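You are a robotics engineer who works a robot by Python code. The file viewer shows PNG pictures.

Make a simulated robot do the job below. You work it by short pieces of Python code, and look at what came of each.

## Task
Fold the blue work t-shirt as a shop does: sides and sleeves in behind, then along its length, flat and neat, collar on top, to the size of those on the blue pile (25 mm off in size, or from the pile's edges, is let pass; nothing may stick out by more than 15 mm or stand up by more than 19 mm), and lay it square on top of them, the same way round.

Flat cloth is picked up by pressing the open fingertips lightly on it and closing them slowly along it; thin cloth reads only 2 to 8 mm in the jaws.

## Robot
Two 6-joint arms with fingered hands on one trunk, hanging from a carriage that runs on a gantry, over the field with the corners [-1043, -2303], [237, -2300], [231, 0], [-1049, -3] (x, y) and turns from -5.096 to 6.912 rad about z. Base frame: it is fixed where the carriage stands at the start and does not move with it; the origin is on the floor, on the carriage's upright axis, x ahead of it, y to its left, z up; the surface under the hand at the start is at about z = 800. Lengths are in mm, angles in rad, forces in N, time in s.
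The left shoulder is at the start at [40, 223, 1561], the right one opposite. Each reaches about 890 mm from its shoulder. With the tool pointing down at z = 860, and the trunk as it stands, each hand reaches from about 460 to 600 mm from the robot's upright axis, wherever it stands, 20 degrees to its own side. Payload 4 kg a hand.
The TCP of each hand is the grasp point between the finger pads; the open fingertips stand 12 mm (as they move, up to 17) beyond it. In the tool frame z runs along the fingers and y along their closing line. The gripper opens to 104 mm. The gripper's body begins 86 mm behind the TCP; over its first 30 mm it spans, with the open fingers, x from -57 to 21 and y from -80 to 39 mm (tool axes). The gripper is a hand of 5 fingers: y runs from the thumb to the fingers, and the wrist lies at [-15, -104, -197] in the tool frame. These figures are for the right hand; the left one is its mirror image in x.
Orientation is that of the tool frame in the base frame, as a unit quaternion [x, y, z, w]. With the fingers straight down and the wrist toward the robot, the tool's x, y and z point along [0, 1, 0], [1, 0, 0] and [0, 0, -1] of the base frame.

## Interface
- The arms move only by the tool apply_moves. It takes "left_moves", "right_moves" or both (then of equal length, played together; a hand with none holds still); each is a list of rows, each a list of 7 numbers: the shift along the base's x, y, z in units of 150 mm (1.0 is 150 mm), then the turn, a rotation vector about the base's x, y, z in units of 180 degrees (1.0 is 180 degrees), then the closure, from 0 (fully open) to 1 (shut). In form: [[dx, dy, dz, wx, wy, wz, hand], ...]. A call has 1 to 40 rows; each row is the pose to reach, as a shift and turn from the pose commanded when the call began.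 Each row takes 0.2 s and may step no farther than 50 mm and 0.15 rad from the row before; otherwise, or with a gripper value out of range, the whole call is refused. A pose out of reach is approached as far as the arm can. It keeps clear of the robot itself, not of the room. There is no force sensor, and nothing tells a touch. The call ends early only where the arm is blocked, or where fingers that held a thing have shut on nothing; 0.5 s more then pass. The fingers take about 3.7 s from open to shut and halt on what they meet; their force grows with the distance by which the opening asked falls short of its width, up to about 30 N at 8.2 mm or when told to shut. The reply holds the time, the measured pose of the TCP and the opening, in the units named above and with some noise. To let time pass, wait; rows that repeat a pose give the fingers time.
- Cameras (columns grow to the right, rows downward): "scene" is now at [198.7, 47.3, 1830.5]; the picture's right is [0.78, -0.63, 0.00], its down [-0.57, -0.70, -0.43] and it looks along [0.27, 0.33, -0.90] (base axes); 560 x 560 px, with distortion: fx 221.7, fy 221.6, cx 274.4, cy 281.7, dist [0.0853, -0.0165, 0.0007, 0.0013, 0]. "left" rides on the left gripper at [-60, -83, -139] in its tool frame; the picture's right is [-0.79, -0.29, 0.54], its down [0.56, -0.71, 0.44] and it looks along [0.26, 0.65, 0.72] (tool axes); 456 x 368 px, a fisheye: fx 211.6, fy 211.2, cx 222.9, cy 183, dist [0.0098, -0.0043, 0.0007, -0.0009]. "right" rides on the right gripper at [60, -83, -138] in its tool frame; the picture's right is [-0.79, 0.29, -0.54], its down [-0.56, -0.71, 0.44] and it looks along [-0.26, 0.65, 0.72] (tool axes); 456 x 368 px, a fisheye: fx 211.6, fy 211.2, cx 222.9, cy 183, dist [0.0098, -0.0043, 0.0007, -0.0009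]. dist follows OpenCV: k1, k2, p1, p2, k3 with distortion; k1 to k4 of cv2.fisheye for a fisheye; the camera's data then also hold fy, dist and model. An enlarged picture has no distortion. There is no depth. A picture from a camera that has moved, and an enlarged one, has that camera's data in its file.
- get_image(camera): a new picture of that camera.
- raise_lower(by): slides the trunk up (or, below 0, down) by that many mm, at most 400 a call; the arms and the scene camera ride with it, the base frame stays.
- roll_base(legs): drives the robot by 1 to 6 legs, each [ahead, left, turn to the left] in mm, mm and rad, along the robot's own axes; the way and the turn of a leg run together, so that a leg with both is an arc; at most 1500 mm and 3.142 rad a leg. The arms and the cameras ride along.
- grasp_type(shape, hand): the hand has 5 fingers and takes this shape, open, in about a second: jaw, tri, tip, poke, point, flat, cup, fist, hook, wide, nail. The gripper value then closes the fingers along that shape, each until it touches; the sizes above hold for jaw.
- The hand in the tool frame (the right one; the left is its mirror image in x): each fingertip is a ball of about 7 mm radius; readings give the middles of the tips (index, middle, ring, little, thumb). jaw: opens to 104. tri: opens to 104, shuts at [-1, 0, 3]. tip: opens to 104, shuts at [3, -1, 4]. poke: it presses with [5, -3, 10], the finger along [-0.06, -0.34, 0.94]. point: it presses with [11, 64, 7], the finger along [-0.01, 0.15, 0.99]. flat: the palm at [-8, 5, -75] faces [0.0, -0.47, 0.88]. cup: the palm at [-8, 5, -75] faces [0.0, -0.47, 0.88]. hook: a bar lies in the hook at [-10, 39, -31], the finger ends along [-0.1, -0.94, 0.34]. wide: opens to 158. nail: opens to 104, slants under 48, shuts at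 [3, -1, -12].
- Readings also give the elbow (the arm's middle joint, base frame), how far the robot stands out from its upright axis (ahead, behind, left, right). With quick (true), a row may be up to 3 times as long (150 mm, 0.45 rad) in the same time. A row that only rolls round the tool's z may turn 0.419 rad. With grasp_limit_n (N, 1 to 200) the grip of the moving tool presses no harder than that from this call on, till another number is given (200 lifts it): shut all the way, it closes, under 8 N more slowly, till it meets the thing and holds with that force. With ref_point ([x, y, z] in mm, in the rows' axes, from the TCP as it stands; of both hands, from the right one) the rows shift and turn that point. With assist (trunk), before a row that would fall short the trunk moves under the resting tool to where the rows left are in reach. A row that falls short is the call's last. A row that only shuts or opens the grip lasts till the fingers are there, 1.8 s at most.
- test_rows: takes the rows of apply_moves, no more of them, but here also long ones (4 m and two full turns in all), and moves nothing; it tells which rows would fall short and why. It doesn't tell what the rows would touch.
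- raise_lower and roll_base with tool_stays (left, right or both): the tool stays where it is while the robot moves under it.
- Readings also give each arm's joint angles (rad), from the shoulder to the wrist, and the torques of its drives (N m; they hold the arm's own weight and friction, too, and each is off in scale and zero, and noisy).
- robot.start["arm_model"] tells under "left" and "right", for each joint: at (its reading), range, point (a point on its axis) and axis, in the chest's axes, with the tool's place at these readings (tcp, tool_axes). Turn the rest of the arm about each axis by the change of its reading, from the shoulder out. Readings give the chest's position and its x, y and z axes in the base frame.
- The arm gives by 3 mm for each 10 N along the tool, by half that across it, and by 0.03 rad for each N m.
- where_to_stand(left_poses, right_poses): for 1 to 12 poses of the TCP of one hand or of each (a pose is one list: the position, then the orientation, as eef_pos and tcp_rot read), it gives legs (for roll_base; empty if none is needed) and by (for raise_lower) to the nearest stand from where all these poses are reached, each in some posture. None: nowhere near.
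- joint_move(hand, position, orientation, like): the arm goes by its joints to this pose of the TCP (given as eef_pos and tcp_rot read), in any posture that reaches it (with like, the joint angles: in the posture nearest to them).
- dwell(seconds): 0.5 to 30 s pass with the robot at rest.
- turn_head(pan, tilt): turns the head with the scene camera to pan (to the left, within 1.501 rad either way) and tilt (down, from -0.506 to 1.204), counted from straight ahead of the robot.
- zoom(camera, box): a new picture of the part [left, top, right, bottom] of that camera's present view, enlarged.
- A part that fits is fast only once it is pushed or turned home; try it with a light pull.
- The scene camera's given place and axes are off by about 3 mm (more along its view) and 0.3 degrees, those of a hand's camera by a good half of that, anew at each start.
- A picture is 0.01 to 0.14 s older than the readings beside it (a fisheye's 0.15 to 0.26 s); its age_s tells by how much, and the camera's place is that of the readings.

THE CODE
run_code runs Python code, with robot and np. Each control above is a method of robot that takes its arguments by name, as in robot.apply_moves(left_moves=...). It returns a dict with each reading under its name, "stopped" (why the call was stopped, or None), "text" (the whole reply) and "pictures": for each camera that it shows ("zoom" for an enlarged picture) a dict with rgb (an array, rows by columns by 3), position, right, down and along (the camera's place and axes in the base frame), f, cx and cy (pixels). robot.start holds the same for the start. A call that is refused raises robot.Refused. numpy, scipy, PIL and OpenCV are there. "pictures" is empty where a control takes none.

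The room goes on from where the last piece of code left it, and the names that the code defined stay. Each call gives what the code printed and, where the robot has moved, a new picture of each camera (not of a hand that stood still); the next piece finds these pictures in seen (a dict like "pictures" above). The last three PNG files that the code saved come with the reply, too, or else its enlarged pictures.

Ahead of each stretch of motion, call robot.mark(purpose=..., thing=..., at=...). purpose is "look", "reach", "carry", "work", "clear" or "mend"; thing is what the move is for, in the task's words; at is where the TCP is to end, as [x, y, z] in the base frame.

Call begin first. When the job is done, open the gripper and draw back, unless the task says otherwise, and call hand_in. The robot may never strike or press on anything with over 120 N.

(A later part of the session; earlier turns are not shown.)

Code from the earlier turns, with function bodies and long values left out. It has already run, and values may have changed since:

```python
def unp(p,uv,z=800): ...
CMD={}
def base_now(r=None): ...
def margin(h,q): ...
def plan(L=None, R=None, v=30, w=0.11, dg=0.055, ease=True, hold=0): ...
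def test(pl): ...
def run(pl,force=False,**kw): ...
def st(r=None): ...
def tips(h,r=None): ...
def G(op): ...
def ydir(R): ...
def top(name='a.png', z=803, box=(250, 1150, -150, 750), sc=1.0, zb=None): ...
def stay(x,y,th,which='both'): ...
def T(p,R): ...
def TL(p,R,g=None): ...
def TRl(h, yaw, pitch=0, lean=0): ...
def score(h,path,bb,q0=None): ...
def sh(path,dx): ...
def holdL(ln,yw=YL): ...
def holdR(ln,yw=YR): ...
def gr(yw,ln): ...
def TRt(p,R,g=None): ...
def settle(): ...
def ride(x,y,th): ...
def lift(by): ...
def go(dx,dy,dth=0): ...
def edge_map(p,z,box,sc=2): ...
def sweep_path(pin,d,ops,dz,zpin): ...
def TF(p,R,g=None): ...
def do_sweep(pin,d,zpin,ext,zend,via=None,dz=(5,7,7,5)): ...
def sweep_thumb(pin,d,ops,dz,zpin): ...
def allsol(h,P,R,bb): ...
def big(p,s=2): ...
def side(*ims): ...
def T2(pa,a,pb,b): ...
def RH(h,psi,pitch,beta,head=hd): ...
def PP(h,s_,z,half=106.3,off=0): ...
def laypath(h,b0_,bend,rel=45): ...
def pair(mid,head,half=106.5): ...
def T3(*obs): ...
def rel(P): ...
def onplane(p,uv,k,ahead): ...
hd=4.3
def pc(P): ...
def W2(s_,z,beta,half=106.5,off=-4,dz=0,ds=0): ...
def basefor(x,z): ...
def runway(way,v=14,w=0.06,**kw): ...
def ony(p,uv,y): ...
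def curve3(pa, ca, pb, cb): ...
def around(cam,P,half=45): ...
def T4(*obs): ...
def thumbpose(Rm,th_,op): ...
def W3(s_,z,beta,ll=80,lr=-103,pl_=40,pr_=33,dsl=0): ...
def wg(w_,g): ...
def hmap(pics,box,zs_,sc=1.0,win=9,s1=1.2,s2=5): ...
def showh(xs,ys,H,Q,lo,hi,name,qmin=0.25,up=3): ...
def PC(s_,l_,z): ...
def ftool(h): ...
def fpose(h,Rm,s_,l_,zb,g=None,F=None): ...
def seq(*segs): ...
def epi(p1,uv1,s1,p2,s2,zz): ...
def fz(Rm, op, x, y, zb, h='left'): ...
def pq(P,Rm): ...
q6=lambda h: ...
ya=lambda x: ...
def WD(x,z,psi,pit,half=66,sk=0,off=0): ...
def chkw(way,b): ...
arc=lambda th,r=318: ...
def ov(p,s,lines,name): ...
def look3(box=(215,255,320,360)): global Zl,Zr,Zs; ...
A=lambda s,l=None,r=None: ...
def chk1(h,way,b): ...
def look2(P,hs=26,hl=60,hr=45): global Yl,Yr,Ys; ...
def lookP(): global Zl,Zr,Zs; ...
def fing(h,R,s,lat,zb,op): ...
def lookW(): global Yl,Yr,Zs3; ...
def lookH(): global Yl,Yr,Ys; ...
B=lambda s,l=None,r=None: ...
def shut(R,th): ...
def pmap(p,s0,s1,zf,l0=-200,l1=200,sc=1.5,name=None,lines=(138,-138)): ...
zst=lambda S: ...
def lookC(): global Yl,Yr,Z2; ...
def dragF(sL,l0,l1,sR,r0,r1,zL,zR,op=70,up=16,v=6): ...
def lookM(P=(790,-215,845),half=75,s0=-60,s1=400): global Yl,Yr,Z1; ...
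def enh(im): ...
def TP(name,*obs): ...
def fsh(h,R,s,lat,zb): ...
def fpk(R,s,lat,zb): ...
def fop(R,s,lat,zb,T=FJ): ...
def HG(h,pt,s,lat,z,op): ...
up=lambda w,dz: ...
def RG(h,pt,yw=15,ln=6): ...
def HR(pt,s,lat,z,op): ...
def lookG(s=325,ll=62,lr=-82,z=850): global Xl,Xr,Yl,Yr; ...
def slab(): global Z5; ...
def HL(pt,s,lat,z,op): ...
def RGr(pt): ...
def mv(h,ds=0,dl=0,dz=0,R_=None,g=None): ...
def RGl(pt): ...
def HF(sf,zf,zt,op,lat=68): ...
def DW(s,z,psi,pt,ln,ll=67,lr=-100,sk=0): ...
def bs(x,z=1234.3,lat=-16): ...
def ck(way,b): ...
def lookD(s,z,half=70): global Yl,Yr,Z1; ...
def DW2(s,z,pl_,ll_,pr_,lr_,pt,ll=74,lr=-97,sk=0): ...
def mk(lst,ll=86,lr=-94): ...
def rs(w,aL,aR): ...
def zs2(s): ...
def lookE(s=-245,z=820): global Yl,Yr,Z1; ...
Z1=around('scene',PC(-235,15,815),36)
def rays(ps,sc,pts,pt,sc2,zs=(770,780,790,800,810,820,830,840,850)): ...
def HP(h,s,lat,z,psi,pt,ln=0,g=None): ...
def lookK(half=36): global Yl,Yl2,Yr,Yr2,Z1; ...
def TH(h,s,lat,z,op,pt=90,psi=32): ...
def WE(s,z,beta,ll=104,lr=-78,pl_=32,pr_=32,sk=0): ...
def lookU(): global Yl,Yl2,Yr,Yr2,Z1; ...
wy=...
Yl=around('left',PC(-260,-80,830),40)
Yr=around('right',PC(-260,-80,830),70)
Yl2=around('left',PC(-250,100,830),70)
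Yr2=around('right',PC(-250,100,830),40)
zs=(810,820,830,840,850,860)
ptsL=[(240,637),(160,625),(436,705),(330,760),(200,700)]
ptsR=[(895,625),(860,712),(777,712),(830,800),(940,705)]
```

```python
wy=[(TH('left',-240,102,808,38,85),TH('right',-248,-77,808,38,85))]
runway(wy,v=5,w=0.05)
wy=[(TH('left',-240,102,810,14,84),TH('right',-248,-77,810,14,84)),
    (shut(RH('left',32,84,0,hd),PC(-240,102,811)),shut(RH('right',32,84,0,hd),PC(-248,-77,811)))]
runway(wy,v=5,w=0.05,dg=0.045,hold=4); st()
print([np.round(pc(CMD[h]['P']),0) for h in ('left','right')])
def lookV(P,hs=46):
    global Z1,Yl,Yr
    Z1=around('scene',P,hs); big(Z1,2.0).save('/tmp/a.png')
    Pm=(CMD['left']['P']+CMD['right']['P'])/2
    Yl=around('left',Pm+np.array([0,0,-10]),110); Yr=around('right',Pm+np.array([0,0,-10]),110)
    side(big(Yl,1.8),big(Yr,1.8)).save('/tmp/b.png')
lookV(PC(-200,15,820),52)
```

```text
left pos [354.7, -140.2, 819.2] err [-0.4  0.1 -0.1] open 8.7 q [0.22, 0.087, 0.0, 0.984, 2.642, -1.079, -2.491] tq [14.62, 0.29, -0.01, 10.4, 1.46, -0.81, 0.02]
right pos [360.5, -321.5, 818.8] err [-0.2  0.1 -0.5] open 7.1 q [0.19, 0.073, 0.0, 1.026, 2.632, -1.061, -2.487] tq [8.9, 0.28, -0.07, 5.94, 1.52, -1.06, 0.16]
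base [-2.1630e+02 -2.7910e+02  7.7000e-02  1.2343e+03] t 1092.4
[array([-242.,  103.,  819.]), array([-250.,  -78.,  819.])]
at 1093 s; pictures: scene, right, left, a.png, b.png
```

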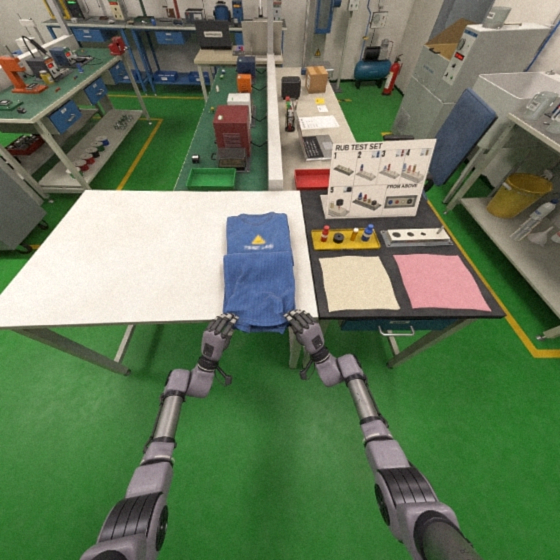

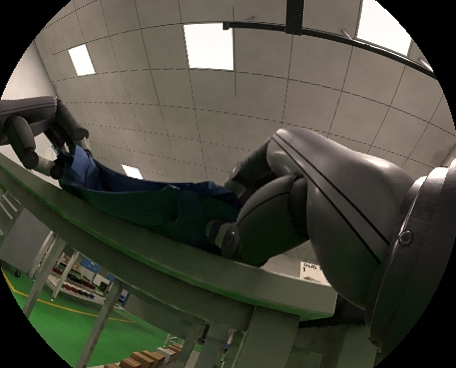

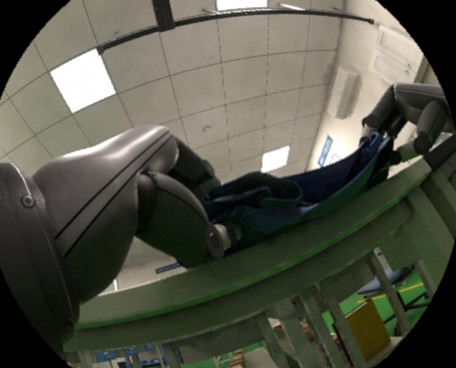

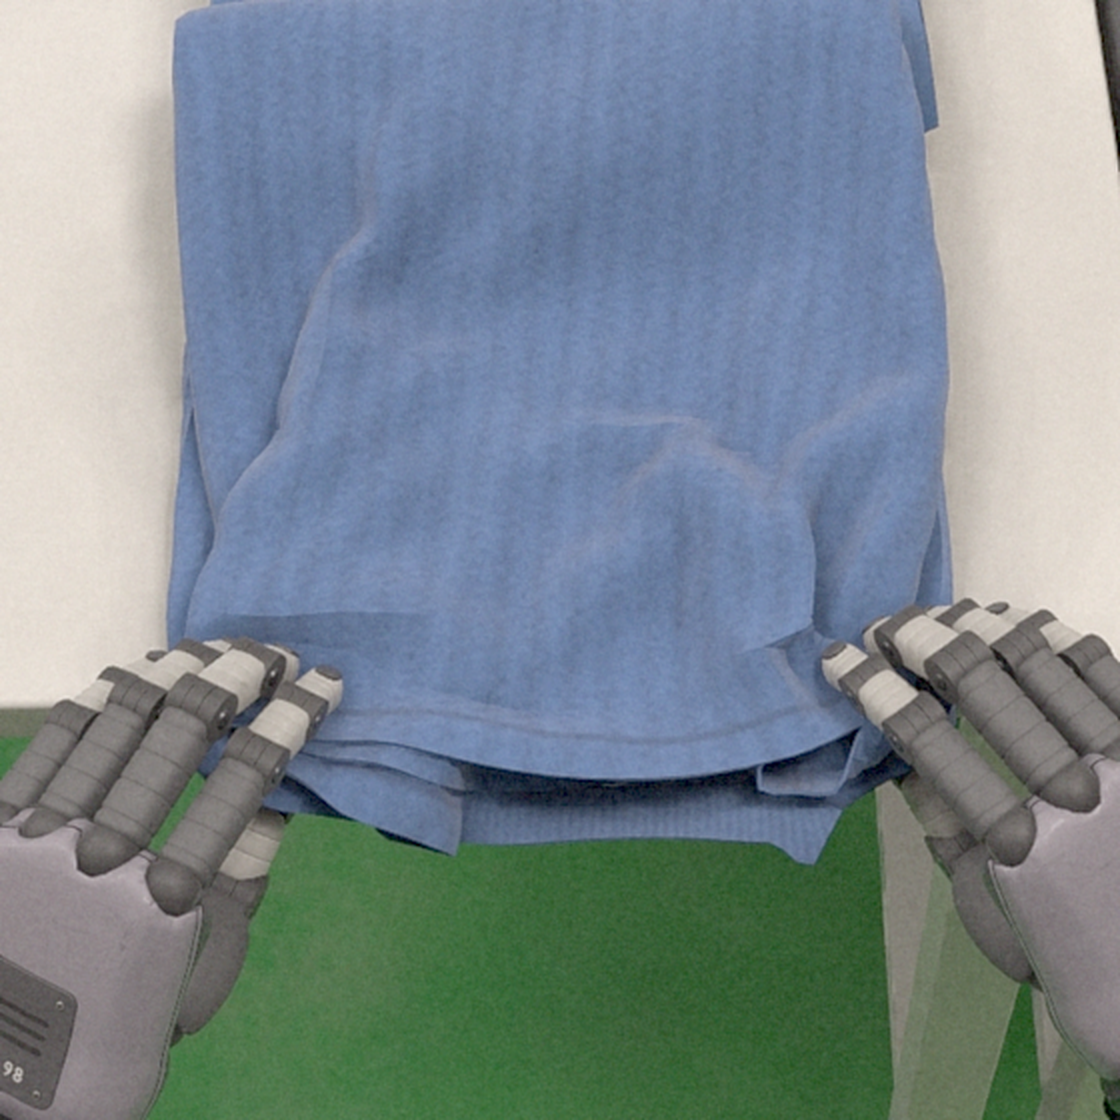

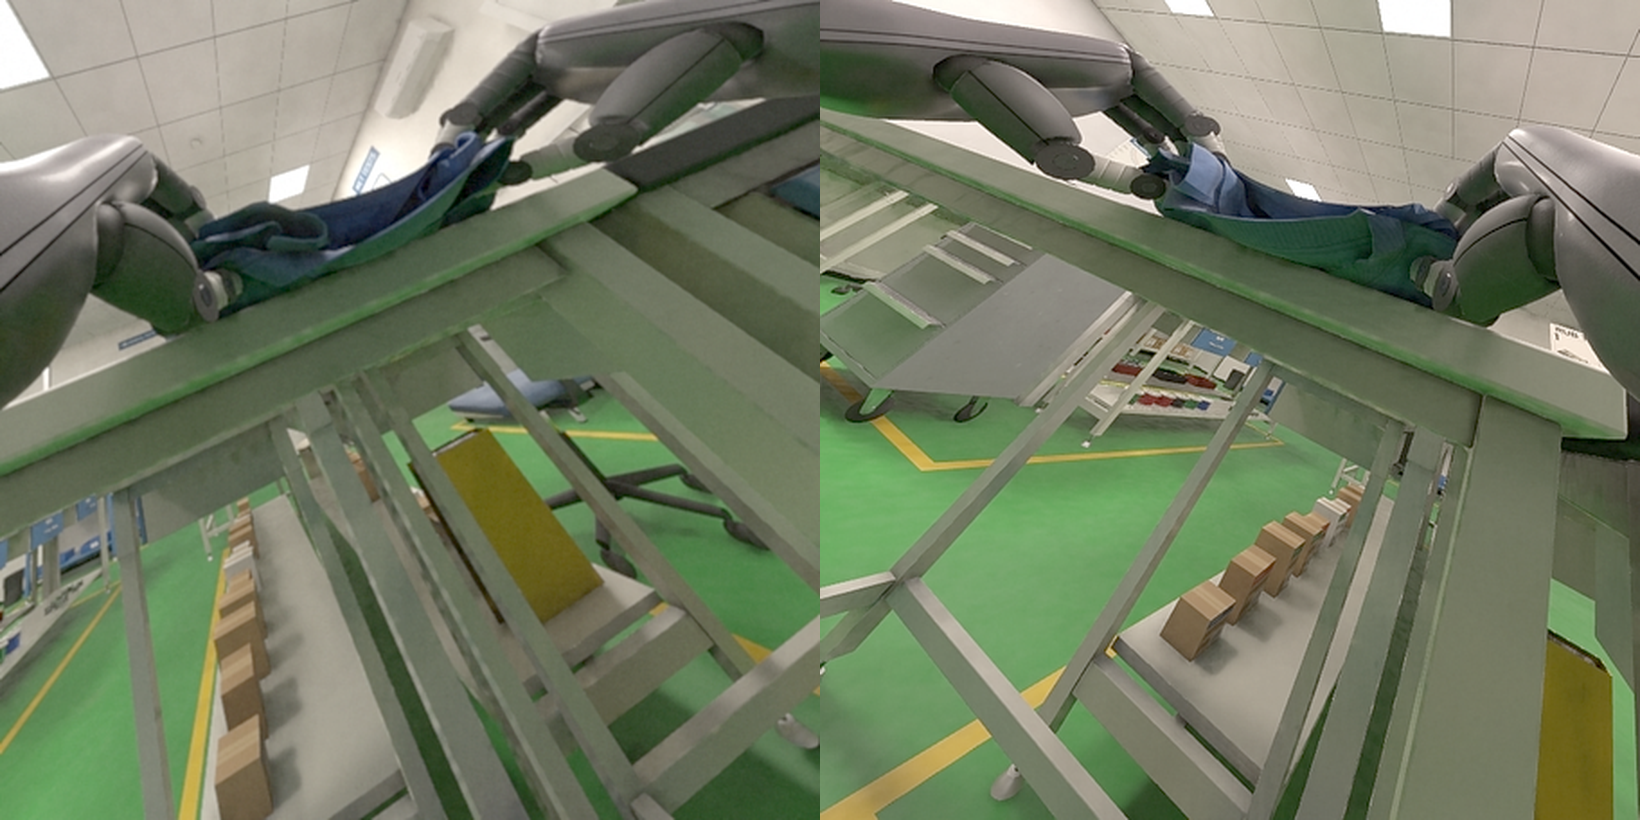

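```python
def WE(s,z,beta,dl=0,sk=4,psi=32):
    return ((PC(s+sk,103+dl,z),RH('left',psi,84,beta,hd),None),(PC(s-sk,-78+dl,z),RH('right',psi,84,beta,hd),None))
wayF=[WE(-254,860,8,-2),WE(-256,925,22,-6),WE(-235,985,38,-9)]
ck(wayF,base_now())
pl=plan(L=[w[0] for w in wayF],R=[w[1] for w in wayF],v=16,w=0.07); print(test(pl))
robot.mark(purpose='carry',thing='blue work t-shirt',at=list(PC(227,2,874)))
run(pl); st()
def lookW(s,z,hs=70,hh=130):
    global Z1,Yl,Yr
    Z1=around('scene',PC(s,0,z),hs); big(Z1,1.8).save('/tmp/a.png')
    Yl=around('left',PC(s,0,z),hh); Yr=around('right',PC(s,0,z),hh)
    side(big(Yl,1.8),big(Yr,1.8)).save('/tmp/b.png')
lookW(-150,900)
```

```text
left (-250,860) e0 q1 0.06 q2 0.09 q4 1.45 q6 -0.71 | (-252,925) e0 q1 -0.02 q2 -0.10 q4 1.94 q6 -0.52 | (-231,985) e0 q1 0.15 q2 -0.26 q4 2.05 q6 -0.87
right (-258,860) e0 q1 0.03 q2 0.08 q4 1.48 q6 -0.70 | (-260,925) e0 q1 -0.05 q2 -0.09 q4 1.97 q6 -0.52 | (-239,985) e0 q1 0.12 q2 -0.23 q4 2.08 q6 -0.87
["left hand would fall short: row 10, 11, 12 (row 10: the arm would meet the robot's body; short by 10.0 mm and 0.035 rad; another posture of the arm reaches the last pose; with assist the robot looks for a place from which the rows are in reach)", "right hand would fall short: row 11, 12 (row 11: the arm would meet the robot's body; short by 18.0 mm and 0.07 rad; another posture of the arm reaches the last pose; with assist the robot looks for a place from which the rows are in reach)"]
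NOT RUN ["left hand would fall short: row 10, 11, 12 (row 10: the arm would meet the robot's body; short by 10.0 mm and 0.035 rad; another posture of the arm reaches the last pose; with assist the robot looks for a place from which the rows are in reach)", "right hand would fall short: row 11, 12 (row 11: the arm would meet the robot's body; short by 18.0 mm and 0.07 rad; another posture of the arm reaches the last pose; with assist the robot looks for a place from which the rows are in reach)"]
Traceback (most recent call last):
  File "code462", line 7, in <module>
    run(pl); st()
    ~~~^^^^
  File "code19", line 37, in run
    print('NOT RUN',t);raise RuntimeError('short')
                       ^^^^^^^^^^^^^^^^^^^^^^^^^^^
RuntimeError: short
at 1093 s; pictures: scene
```

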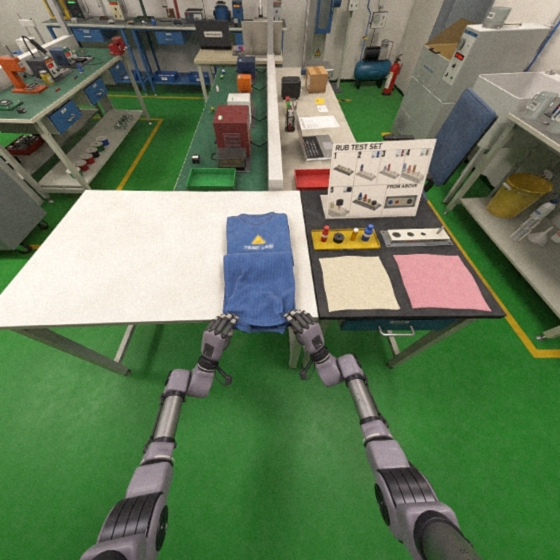

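```python
wayF=[WE(-280,842,0,-4),WE(-278,890,9,-8),WE(-225,955,28,-10),WE(-165,990,52,-10)]
ck(wayF,base_now())
pl=plan(L=[w[0] for w in wayF],R=[w[1] for w in wayF],v=16,w=0.07); print(test(pl))
```

```text
left (-276,842) e0 q1 0.06 q2 0.09 q4 1.27 q6 -0.96 | (-274,890) e0 q1 -0.04 q2 0.07 q4 1.69 q6 -0.59 | (-221,955) e0 q1 0.09 q2 -0.18 q4 1.94 q6 -0.62 | (-161,990) e0 q1 0.43 q2 -0.22 q4 1.78 q6 -1.03
right (-284,842) e0 q1 0.04 q2 0.09 q4 1.31 q6 -0.95 | (-282,890) e0 q1 -0.07 q2 0.09 q4 1.71 q6 -0.59 | (-229,955) e0 q1 0.07 q2 -0.15 q4 1.97 q6 -0.62 | (-169,990) e0 q1 0.41 q2 -0.19 q4 1.82 q6 -1.05
["left hand would fall short: row 14, 15, 16, 17, 18, 19 (row 14: the arm would meet the robot's body; short by 13.0 mm and 0.07 rad; another posture of the arm reaches the last pose; with assist the robot looks for a place from which the rows are in reach)", "right hand would fall short: row 16, 17, 18, 19 (row 16: the arm would meet the robot's body; short by 7.0 mm and 0.035 rad; another posture of the arm reaches the last pose; with assist the robot looks for a place from which the rows are in reach)"]
at 1093 s; pictures: scene
```

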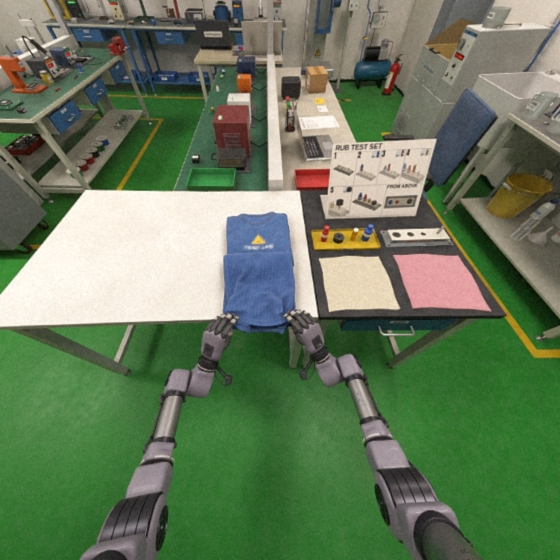

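```python
for wayF in ([WE(-282,842,0,-5),WE(-258,890,10,-9),WE(-190,945,28,-10),WE(-125,985,52,-10)],
             [WE(-282,842,0,-5),WE(-268,890,10,-9,psi=34),WE(-205,950,28,-10,psi=37),WE(-140,988,52,-10,psi=37)]):
    ck(wayF,base_now())
    pl=plan(L=[w[0] for w in wayF],R=[w[1] for w in wayF],v=16,w=0.07); print(test(pl))
```

```text
left (-278,842) e0 q1 0.06 q2 0.09 q4 1.28 q6 -0.95 | (-254,890) e0 q1 0.01 q2 0.06 q4 1.65 q6 -0.58 | (-186,945) e0 q1 0.19 q2 -0.15 q4 1.80 q6 -0.58 | (-121,985) e0 q1 0.53 q2 -0.19 q4 1.60 q6 -0.95
right (-286,842) e0 q1 0.03 q2 0.09 q4 1.31 q6 -0.95 | (-262,890) e0 q1 -0.01 q2 0.09 q4 1.67 q6 -0.57 | (-194,945) e0 q1 0.16 q2 -0.12 q4 1.83 q6 -0.57 | (-129,985) e0 q1 0.50 q2 -0.16 q4 1.65 q6 -0.97
['every row is in reach']
left (-278,842) e0 q1 0.06 q2 0.09 q4 1.28 q6 -0.95 | (-264,890) e0 q1 -0.01 q2 0.07 q4 1.67 q6 -0.60 | (-201,950) e0 q1 0.17 q2 -0.09 q4 1.83 q6 -0.62 | (-136,988) e0 q1 0.50 q2 -0.14 q4 1.66 q6 -0.97
right (-286,842) e0 q1 0.03 q2 0.09 q4 1.31 q6 -0.95 | (-272,890) e0 q1 -0.03 q2 0.10 q4 1.69 q6 -0.60 | (-209,950) e0 q1 0.14 q2 -0.06 q4 1.86 q6 -0.62 | (-144,988) e0 q1 0.47 q2 -0.12 q4 1.70 q6 -0.99
['every row is in reach']
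at 1093 s; pictures: scene
```

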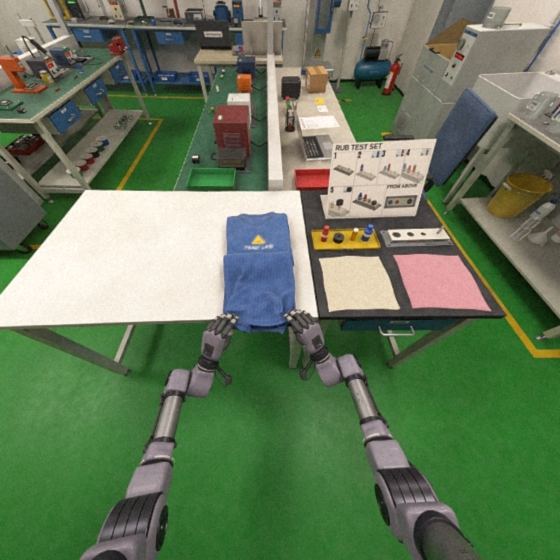

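```python
wayF=[WE(-294,848,0,-8),WE(-268,895,10,-10),WE(-195,945,28,-10),WE(-125,985,52,-10)]
pl=plan(L=[w[0] for w in wayF],R=[w[1] for w in wayF],v=16,w=0.07); print(test(pl))
runway(wayF[:3],v=14,w=0.07); st()
def lookW(s,z,hs=70,hh=130):
    global Z1,Yl,Yr
    Z1=around('scene',PC(s,0,z),hs); big(Z1,1.8).save('/tmp/a.png')
    Yl=around('left',PC(s,0,z),hh); Yr=around('right',PC(s,0,z),hh)
    side(big(Yl,1.8),big(Yr,1.8)).save('/tmp/b.png')
lookW(-130,880)
```

```text
['every row is in reach']
left pos [406.1, -146.7, 944.5] err [-0.5 -0.1 -0.5] open 4.4 q [0.171, -0.148, 0.0, 1.817, 0.951, -0.579, -0.717] tq [14.83, -3.1, -0.18, 12.6, 0.02, 0.78, -0.04]
right pos [411.5, -328.1, 944.7] err [-0.7 -0.4 -0.3] open 6.2 q [0.143, -0.12, 0.0, 1.854, 0.958, -0.574, -0.696] tq [9.22, -3.87, -0.18, 6.43, 0.03, 0.96, 0.13]
base [-2.1630e+02 -2.7930e+02  7.7000e-02  1.2343e+03] t 1096.3
at 1097 s; pictures: scene, right, left, a.png, b.png
```

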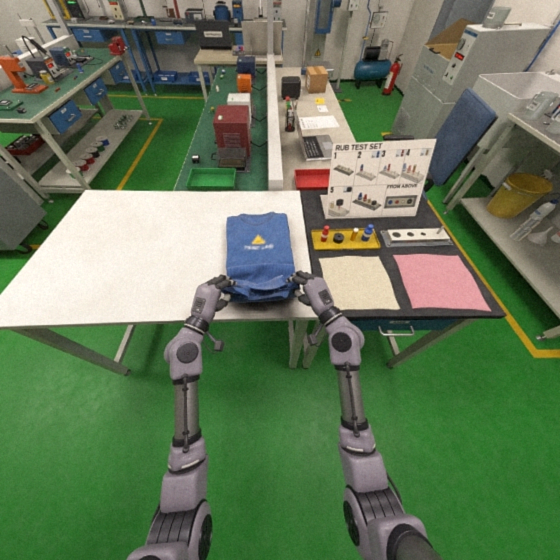

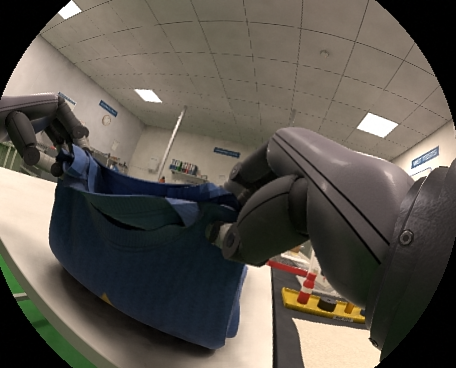

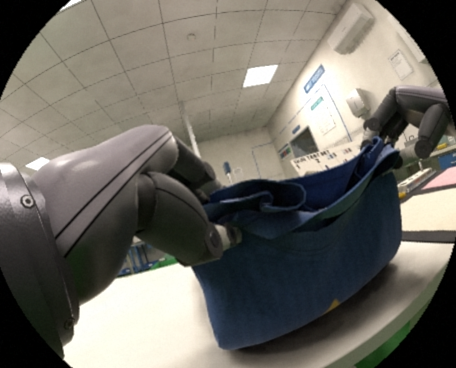

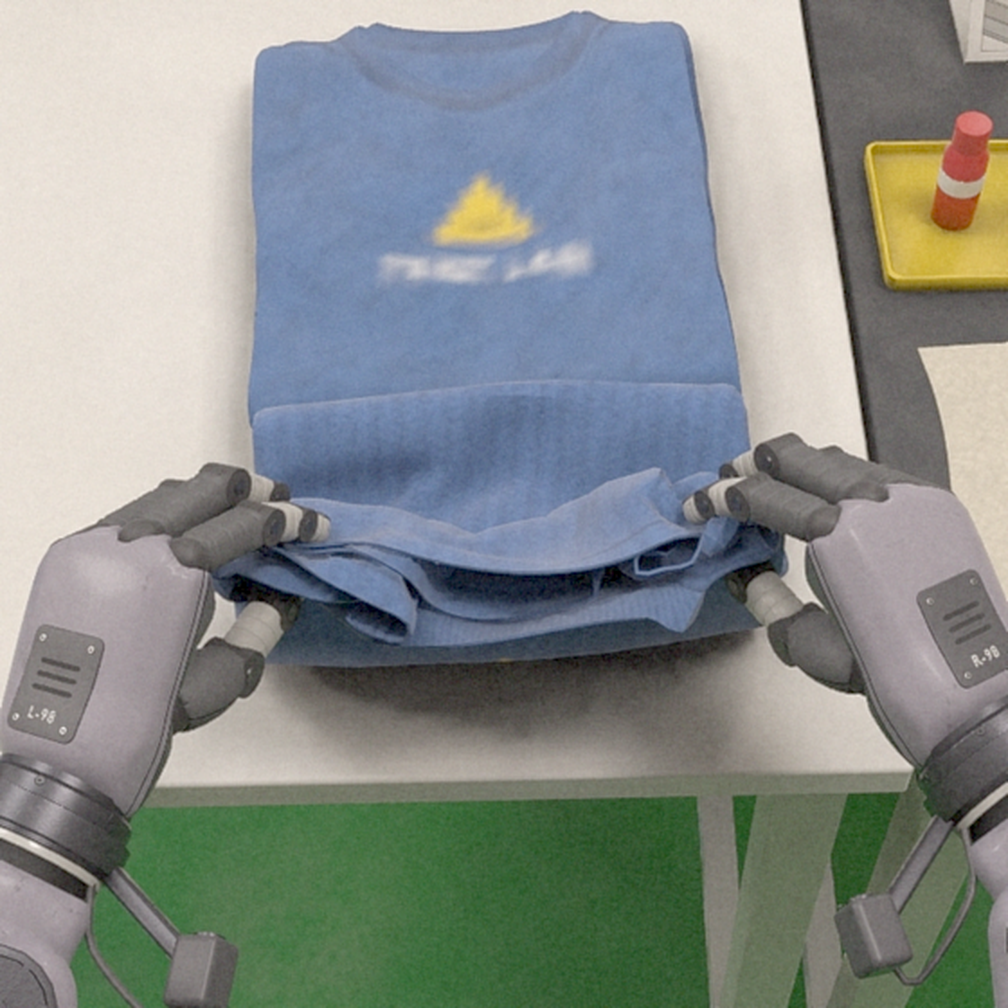

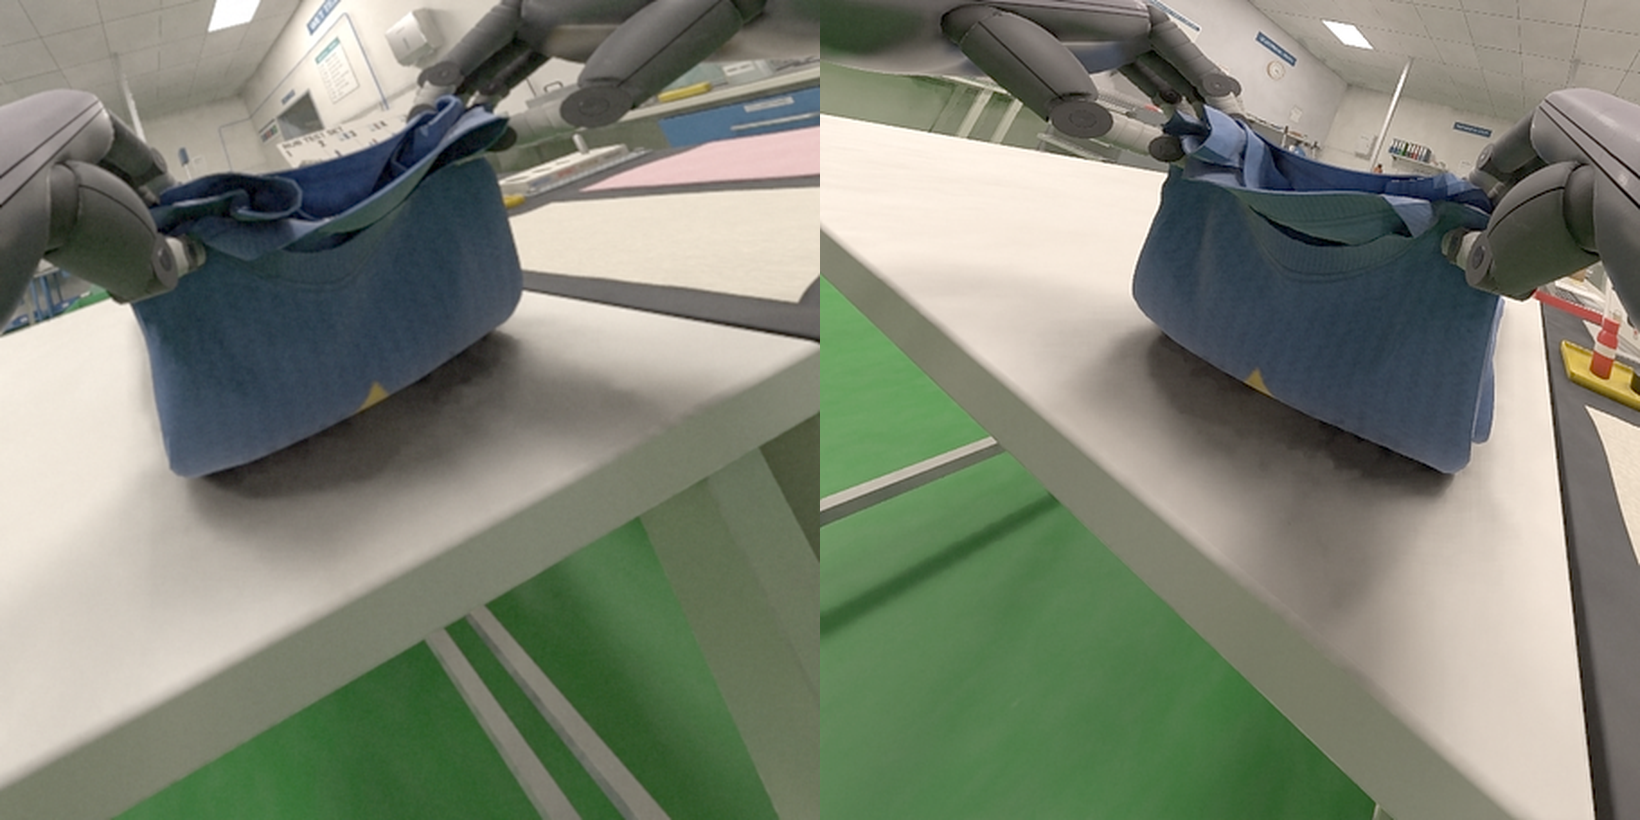

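```python
D=-10
way1=[WE(-135,1010,48,D),WE(-90,1070,62,D),WE(-65,1108,72,D)]
ck(way1,base_now()); print(test(plan(L=[w[0] for w in way1],R=[w[1] for w in way1],v=16,w=0.07)))
way2=[WE(-65,1108,72,D),WE(-5,1092,78,D),WE(55,1048,84,D),WE(120,985,90,D)]
for x in (-60,-30,0): print(x); ck(way2,bs(x,lat=2))
way3=[WE(120,985,90,D),WE(175,925,96,D),WE(215,880,102,D),WE(235,872,104,D),WE(275,880,104,D)]
for x in (170,200,226): print(x); ck(way3,bs(x,lat=2))
```

```text
left (-131,1010) e0 q1 0.50 q2 -0.20 q4 1.69 q6 -0.95 | (-86,1070) e0 q1 0.82 q2 -0.17 q4 1.45 q6 -1.20 | (-61,1108) e0 q1 1.05 q2 -0.15 q4 1.19 q6 -1.32
right (-139,1010) e0 q1 0.48 q2 -0.17 q4 1.73 q6 -0.97 | (-94,1070) e0 q1 0.80 q2 -0.15 q4 1.50 q6 -1.23 | (-69,1108) e0 q1 1.03 q2 -0.13 q4 1.25 q6 -1.35
['every row is in reach']
-60
left (-61,1108) e0 q1 0.71 q2 -0.26 q4 1.95 q6 -1.75 | (-1,1092) e0 q1 0.84 q2 -0.19 q4 1.64 q6 -1.65 | (59,1048) e0 q1 0.98 q2 -0.14 q4 1.22 q6 -1.47 | (124,985) e115 q1 1.38 q2 -0.10 q4 0.25 q6 -1.02
right (-69,1108) e0 q1 0.70 q2 -0.27 q4 1.98 q6 -1.76 | (-9,1092) e0 q1 0.83 q2 -0.19 q4 1.67 q6 -1.67 | (51,1048) e0 q1 0.95 q2 -0.14 q4 1.27 q6 -1.50 | (116,985) e1 q1 1.32 q2 -0.10 q4 0.36 q6 -1.07
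-30
left (-61,1108) e0 q1 0.66 q2 -0.29 q4 2.06 q6 -1.82 | (-1,1092) e0 q1 0.78 q2 -0.21 q4 1.77 q6 -1.72 | (59,1048) e0 q1 0.89 q2 -0.15 q4 1.40 q6 -1.56 | (124,985) e0 q1 1.12 q2 -0.11 q4 0.75 q6 -1.26
right (-69,1108) e0 q1 0.65 q2 -0.31 q4 2.09 q6 -1.84 | (-9,1092) e0 q1 0.77 q2 -0.22 q4 1.80 q6 -1.74 | (51,1048) e0 q1 0.87 q2 -0.16 q4 1.44 q6 -1.58 | (116,985) e0 q1 1.08 q2 -0.12 q4 0.84 q6 -1.30
0
left (-61,1108) e0 q1 0.62 q2 -0.34 q4 2.17 q6 -1.89 | (-1,1092) e0 q1 0.73 q2 -0.24 q4 1.89 q6 -1.80 | (59,1048) e0 q1 0.82 q2 -0.17 q4 1.56 q6 -1.64 | (124,985) e0 q1 0.98 q2 -0.12 q4 1.04 q6 -1.39
right (-69,1108) e0 q1 0.61 q2 -0.36 q4 2.19 q6 -1.91 | (-9,1092) e0 q1 0.71 q2 -0.25 q4 1.92 q6 -1.82 | (51,1048) e0 q1 0.80 q2 -0.18 q4 1.60 q6 -1.66 | (116,985) e0 q1 0.95 q2 -0.13 q4 1.10 q6 -1.42
170
left (124,985) e0 q1 0.52 q2 -0.25 q4 1.91 q6 -1.82 | (179,925) e0 q1 0.62 q2 -0.17 q4 1.55 q6 -1.64 | (219,880) e0 q1 0.76 q2 -0.13 q4 1.17 q6 -1.50 | (239,872) e0 q1 0.85 q2 -0.12 q4 0.97 q6 -1.43 | (279,880) e0 q1 1.10 q2 -0.10 q4 0.51 q6 -1.24
right (116,985) e0 q1 0.51 q2 -0.26 q4 1.94 q6 -1.84 | (171,925) e0 q1 0.59 q2 -0.18 q4 1.59 q6 -1.66 | (211,880) e0 q1 0.73 q2 -0.14 q4 1.22 q6 -1.53 | (231,872) e0 q1 0.82 q2 -0.13 q4 1.03 q6 -1.46 | (271,880) e0 q1 1.03 q2 -0.11 q4 0.65 q6 -1.30
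200
left (124,985) e0 q1 0.46 q2 -0.28 q4 2.03 q6 -1.88 | (179,925) e0 q1 0.54 q2 -0.19 q4 1.69 q6 -1.71 | (219,880) e0 q1 0.66 q2 -0.15 q4 1.35 q6 -1.58 | (239,872) e0 q1 0.74 q2 -0.13 q4 1.18 q6 -1.53 | (279,880) e0 q1 0.90 q2 -0.12 q4 0.90 q6 -1.42
right (116,985) e0 q1 0.45 q2 -0.30 q4 2.05 q6 -1.89 | (171,925) e0 q1 0.52 q2 -0.20 q4 1.72 q6 -1.72 | (211,880) e0 q1 0.63 q2 -0.16 q4 1.39 q6 -1.60 | (231,872) e0 q1 0.71 q2 -0.14 q4 1.23 q6 -1.55 | (271,880) e0 q1 0.87 q2 -0.12 q4 0.97 q6 -1.45
226
left (124,985) e0 q1 0.41 q2 -0.32 q4 2.12 q6 -1.93 | (179,925) e0 q1 0.47 q2 -0.22 q4 1.80 q6 -1.76 | (219,880) e0 q1 0.58 q2 -0.16 q4 1.48 q6 -1.64 | (239,872) e0 q1 0.65 q2 -0.15 q4 1.34 q6 -1.60 | (279,880) e0 q1 0.79 q2 -0.13 q4 1.11 q6 -1.51
right (116,985) e0 q1 0.40 q2 -0.33 q4 2.14 q6 -1.94 | (171,925) e0 q1 0.46 q2 -0.23 q4 1.83 q6 -1.77 | (211,880) e0 q1 0.56 q2 -0.17 q4 1.52 q6 -1.66 | (231,872) e0 q1 0.63 q2 -0.15 q4 1.38 q6 -1.61 | (271,880) e0 q1 0.76 q2 -0.13 q4 1.16 q6 -1.53
at 1097 s; pictures: scene
```

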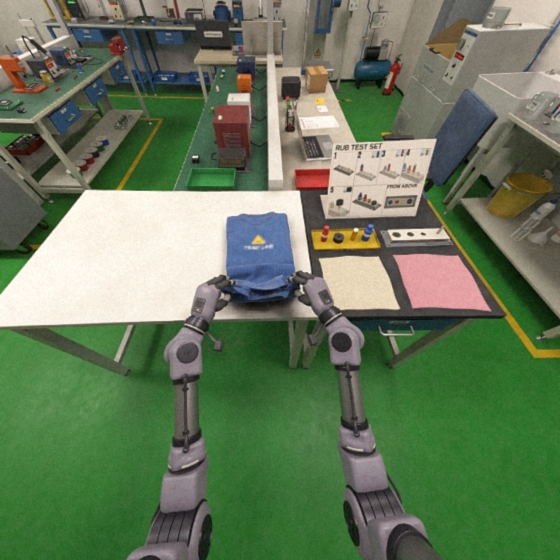

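```python
runway(way1,v=16,w=0.07); st(); lookW(-60,960,75,140)
```

```text
left pos [535.3, -136.2, 1107.3] err [-0.9  0.6 -0.7] open 0.5 q [1.054, -0.147, 0.0, 1.19, 0.337, -1.325, 0.243] tq [27.06, -1.31, -0.04, 11.35, -0.5, 1.12, 0.02]
right pos [540.7, -318.3, 1107.7] err [-1.1 -0.4 -0.3] open 2.5 q [1.025, -0.127, 0.0, 1.255, 0.347, -1.361, 0.25] tq [17.36, -0.88, -0.12, 6.26, -0.3, 1.07, 0.16]
base [-2.1630e+02 -2.7910e+02  7.7000e-02  1.2343e+03] t 1100.2
at 1101 s; pictures: scene, right, left, a.png, b.png
```

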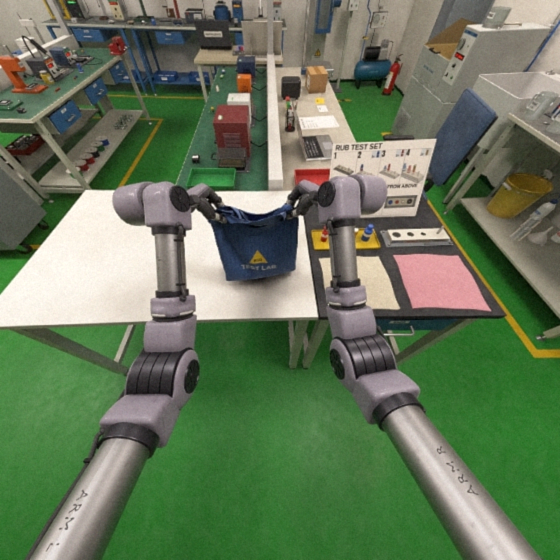

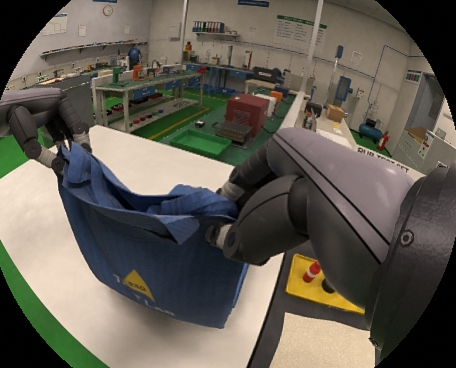

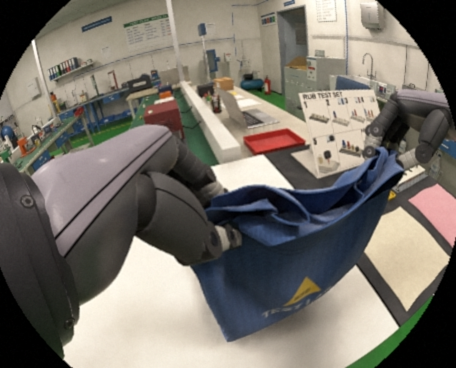

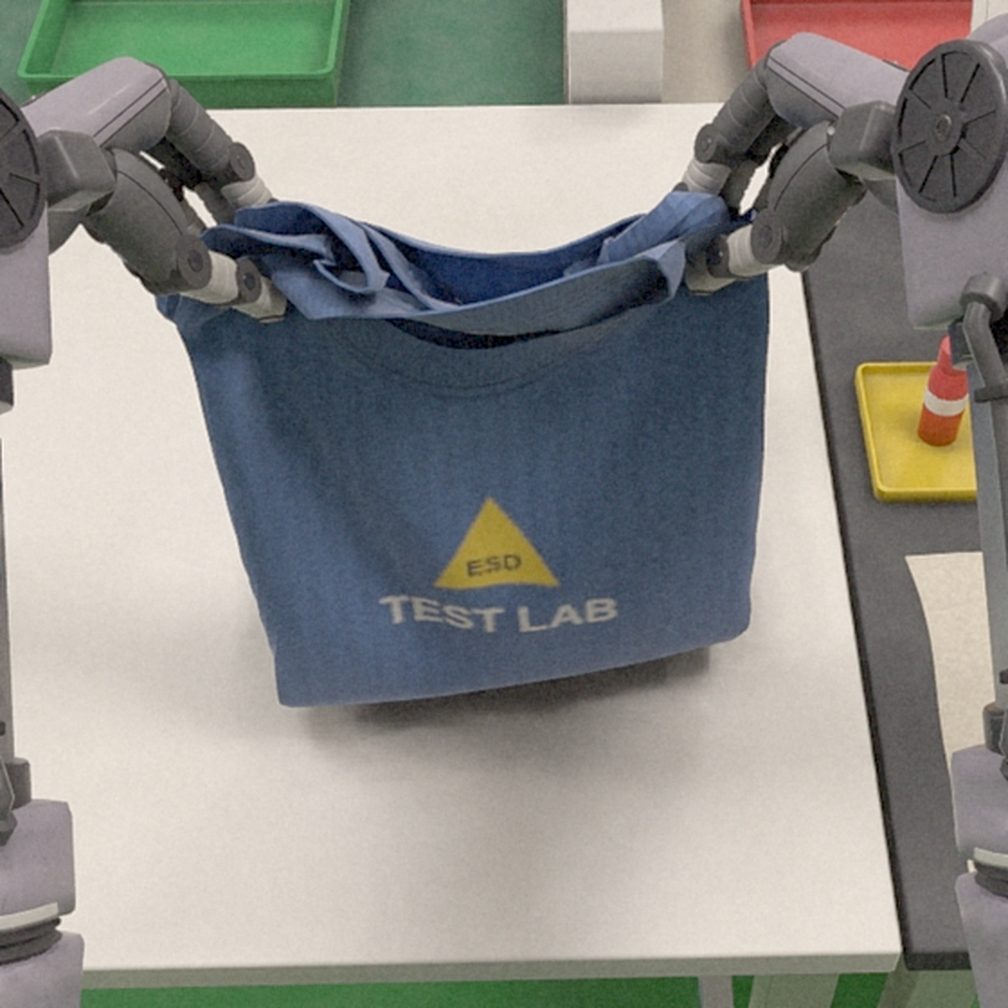

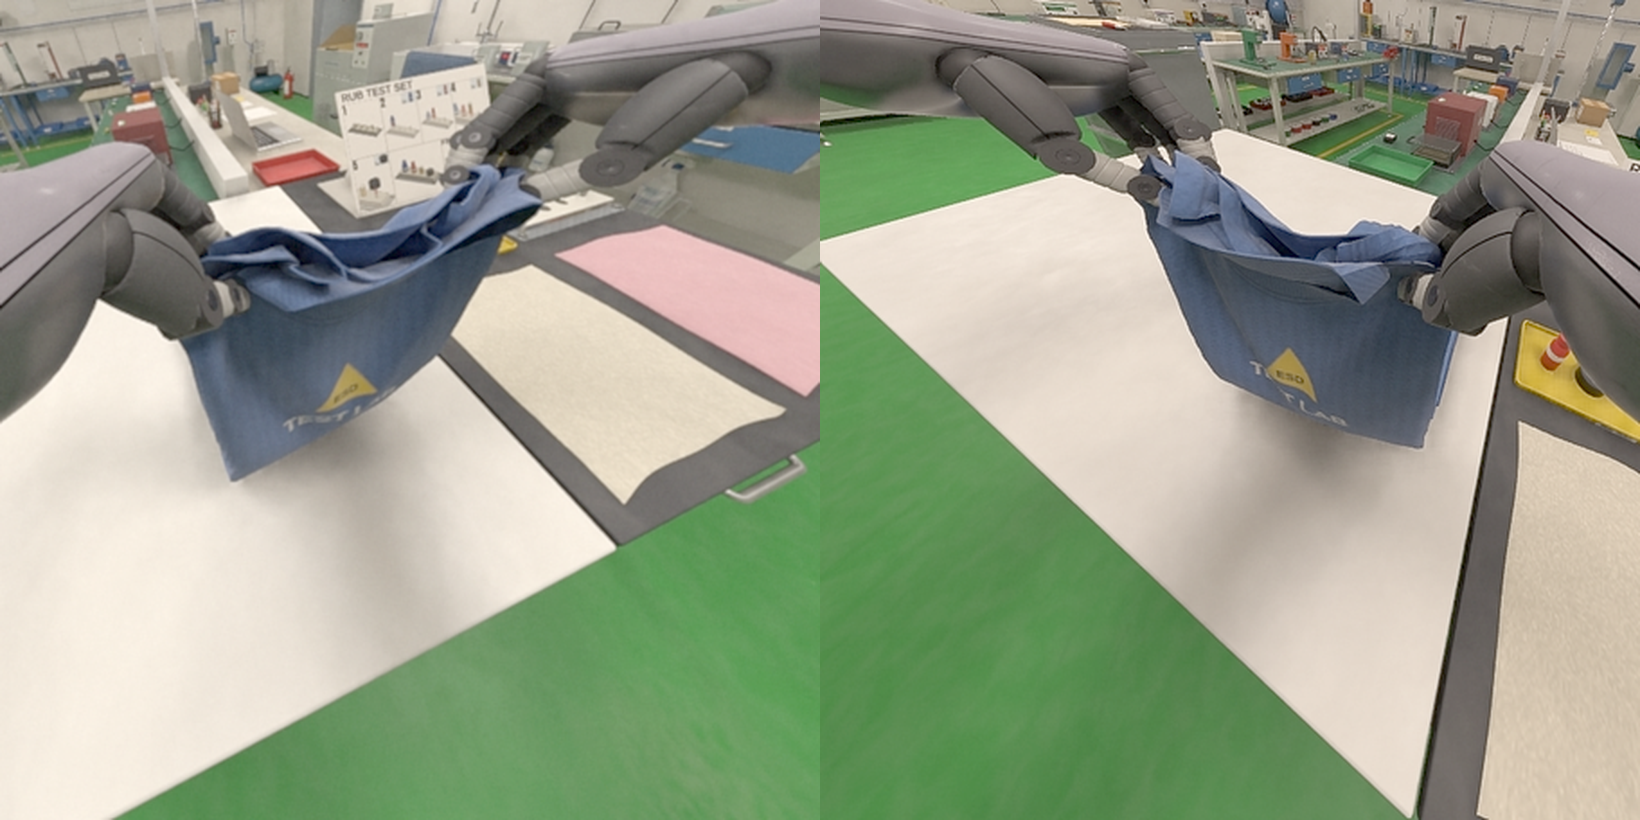

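```python
TP('L bottom',(Z1,(284,704),1.8),(Yl,(235,480),1.8))
TP('R bottom',(Z1,(746,632),1.8),(Yr,(602,446),1.8))
PL=CMD['left']['P']; PR=CMD['right']['P']
a=around('scene',PL,20); b_=around('left',PL,55); c=around('right',PL,30)
side(big(a,1.15),big(b_,1.4),big(c,1.4)).save('/tmp/a.png')
a=around('scene',PR,20); b_=around('left',PR,30); c=around('right',PR,55)
side(big(a,1.15),big(b_,1.4),big(c,1.4)).save('/tmp/b.png')
```

```text
L bottom base [ 502.3 -103.3  848.3] pile [-92.3 129.  848.3] e 0.3
R bottom base [ 539.9 -357.   857.4] pile [ -73.8 -126.8  857.4] e 1.1
at 1101 s; pictures: a.png, b.png
```

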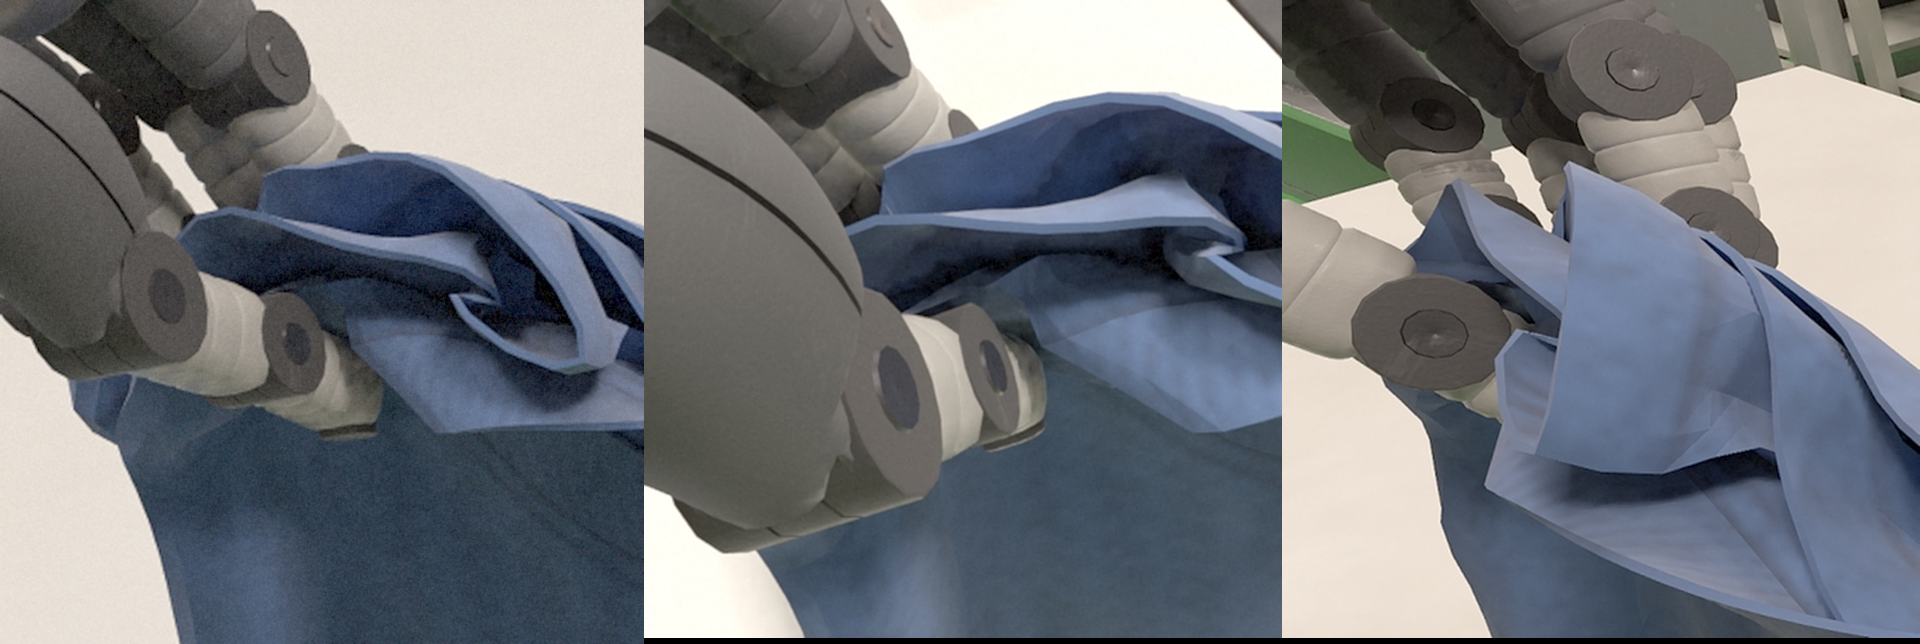

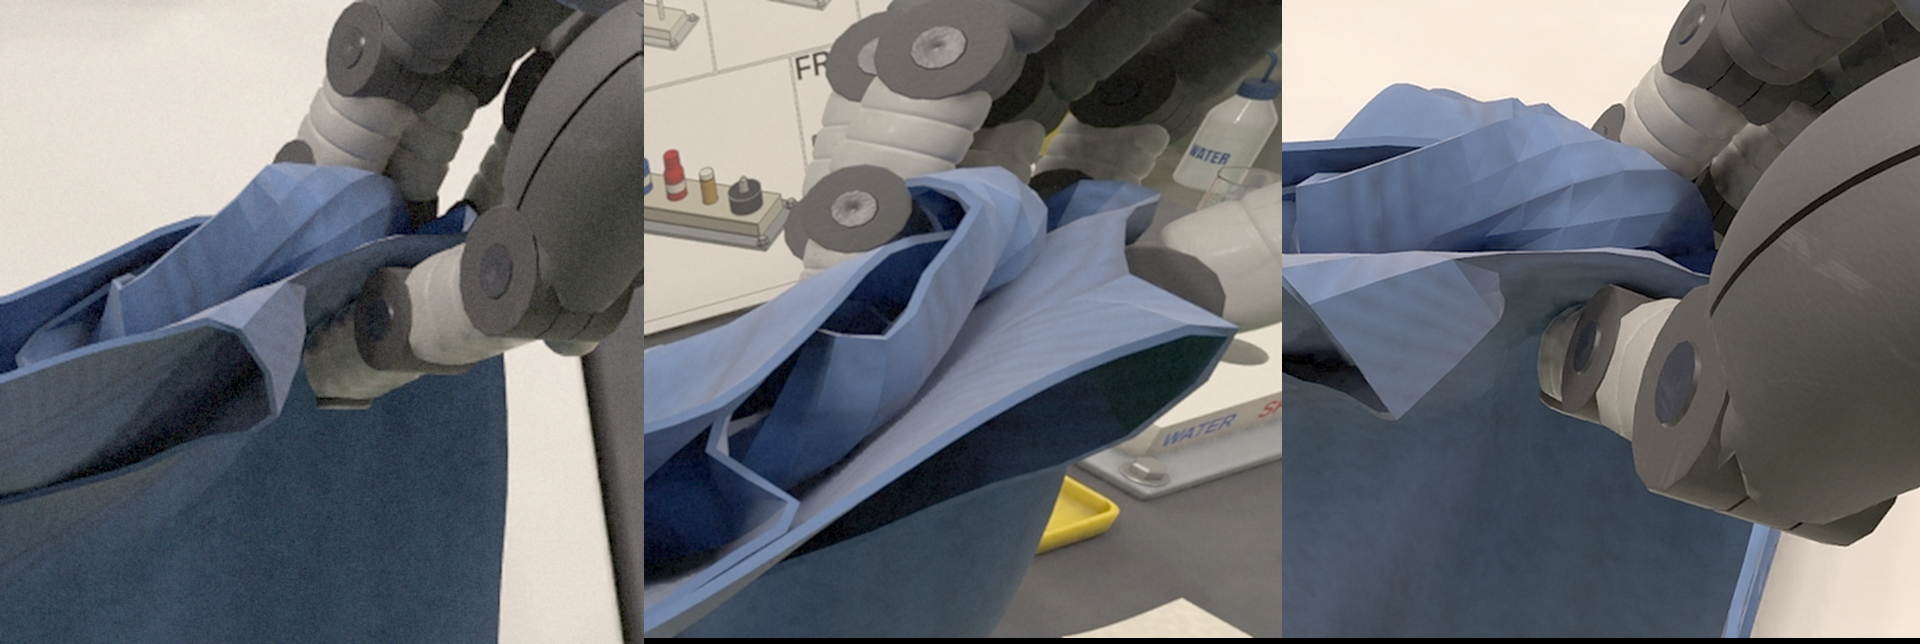

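```python
TP('tri top',(Z1,(489,498),1.8),(Yl,(349,364),1.8),(Yr,(469,347),1.8))
TP('tri L',(Z1,(434,586),1.8),(Yl,(316,410),1.8),(Yr,(446,382),1.8))
TP('tri R',(Z1,(558,584),1.8),(Yl,(375,386),1.8),(Yr,(498,402),1.8))
TP('T left bottom',(Z1,(399,622),1.8),(Yl,(292,431),1.8))
TP('B right bottom',(Z1,(612,621),1.8),(Yr,(527,425),1.8))
a=around('scene',PC(-75,0,850),42); b_=around('left',PC(-80,100,850),36); c=around('right',PC(-70,-110,850),36)
big(a,2).save('/tmp/a.png'); side(big(b_,1.8),big(c,1.8)).save('/tmp/b.png')
```

```text
tri top base [ 515.8 -223.2  991.1] pile [-87.8   8.4 991.1] e 1.2
tri L base [ 506.2 -194.8  934.7] pile [-95.3  37.4 934.7] e 5.1
tri R base [ 508.3 -255.   937.8] pile [-97.7 -22.7 937.8] e 1.5
T left bottom base [ 509.5 -170.7  907.2] pile [-90.2  61.2 907.2] e 1.3
B right bottom base [ 510.2 -282.4  905.3] pile [-97.8 -50.2 905.3] e 0.1
at 1101 s; pictures: a.png, b.png
```

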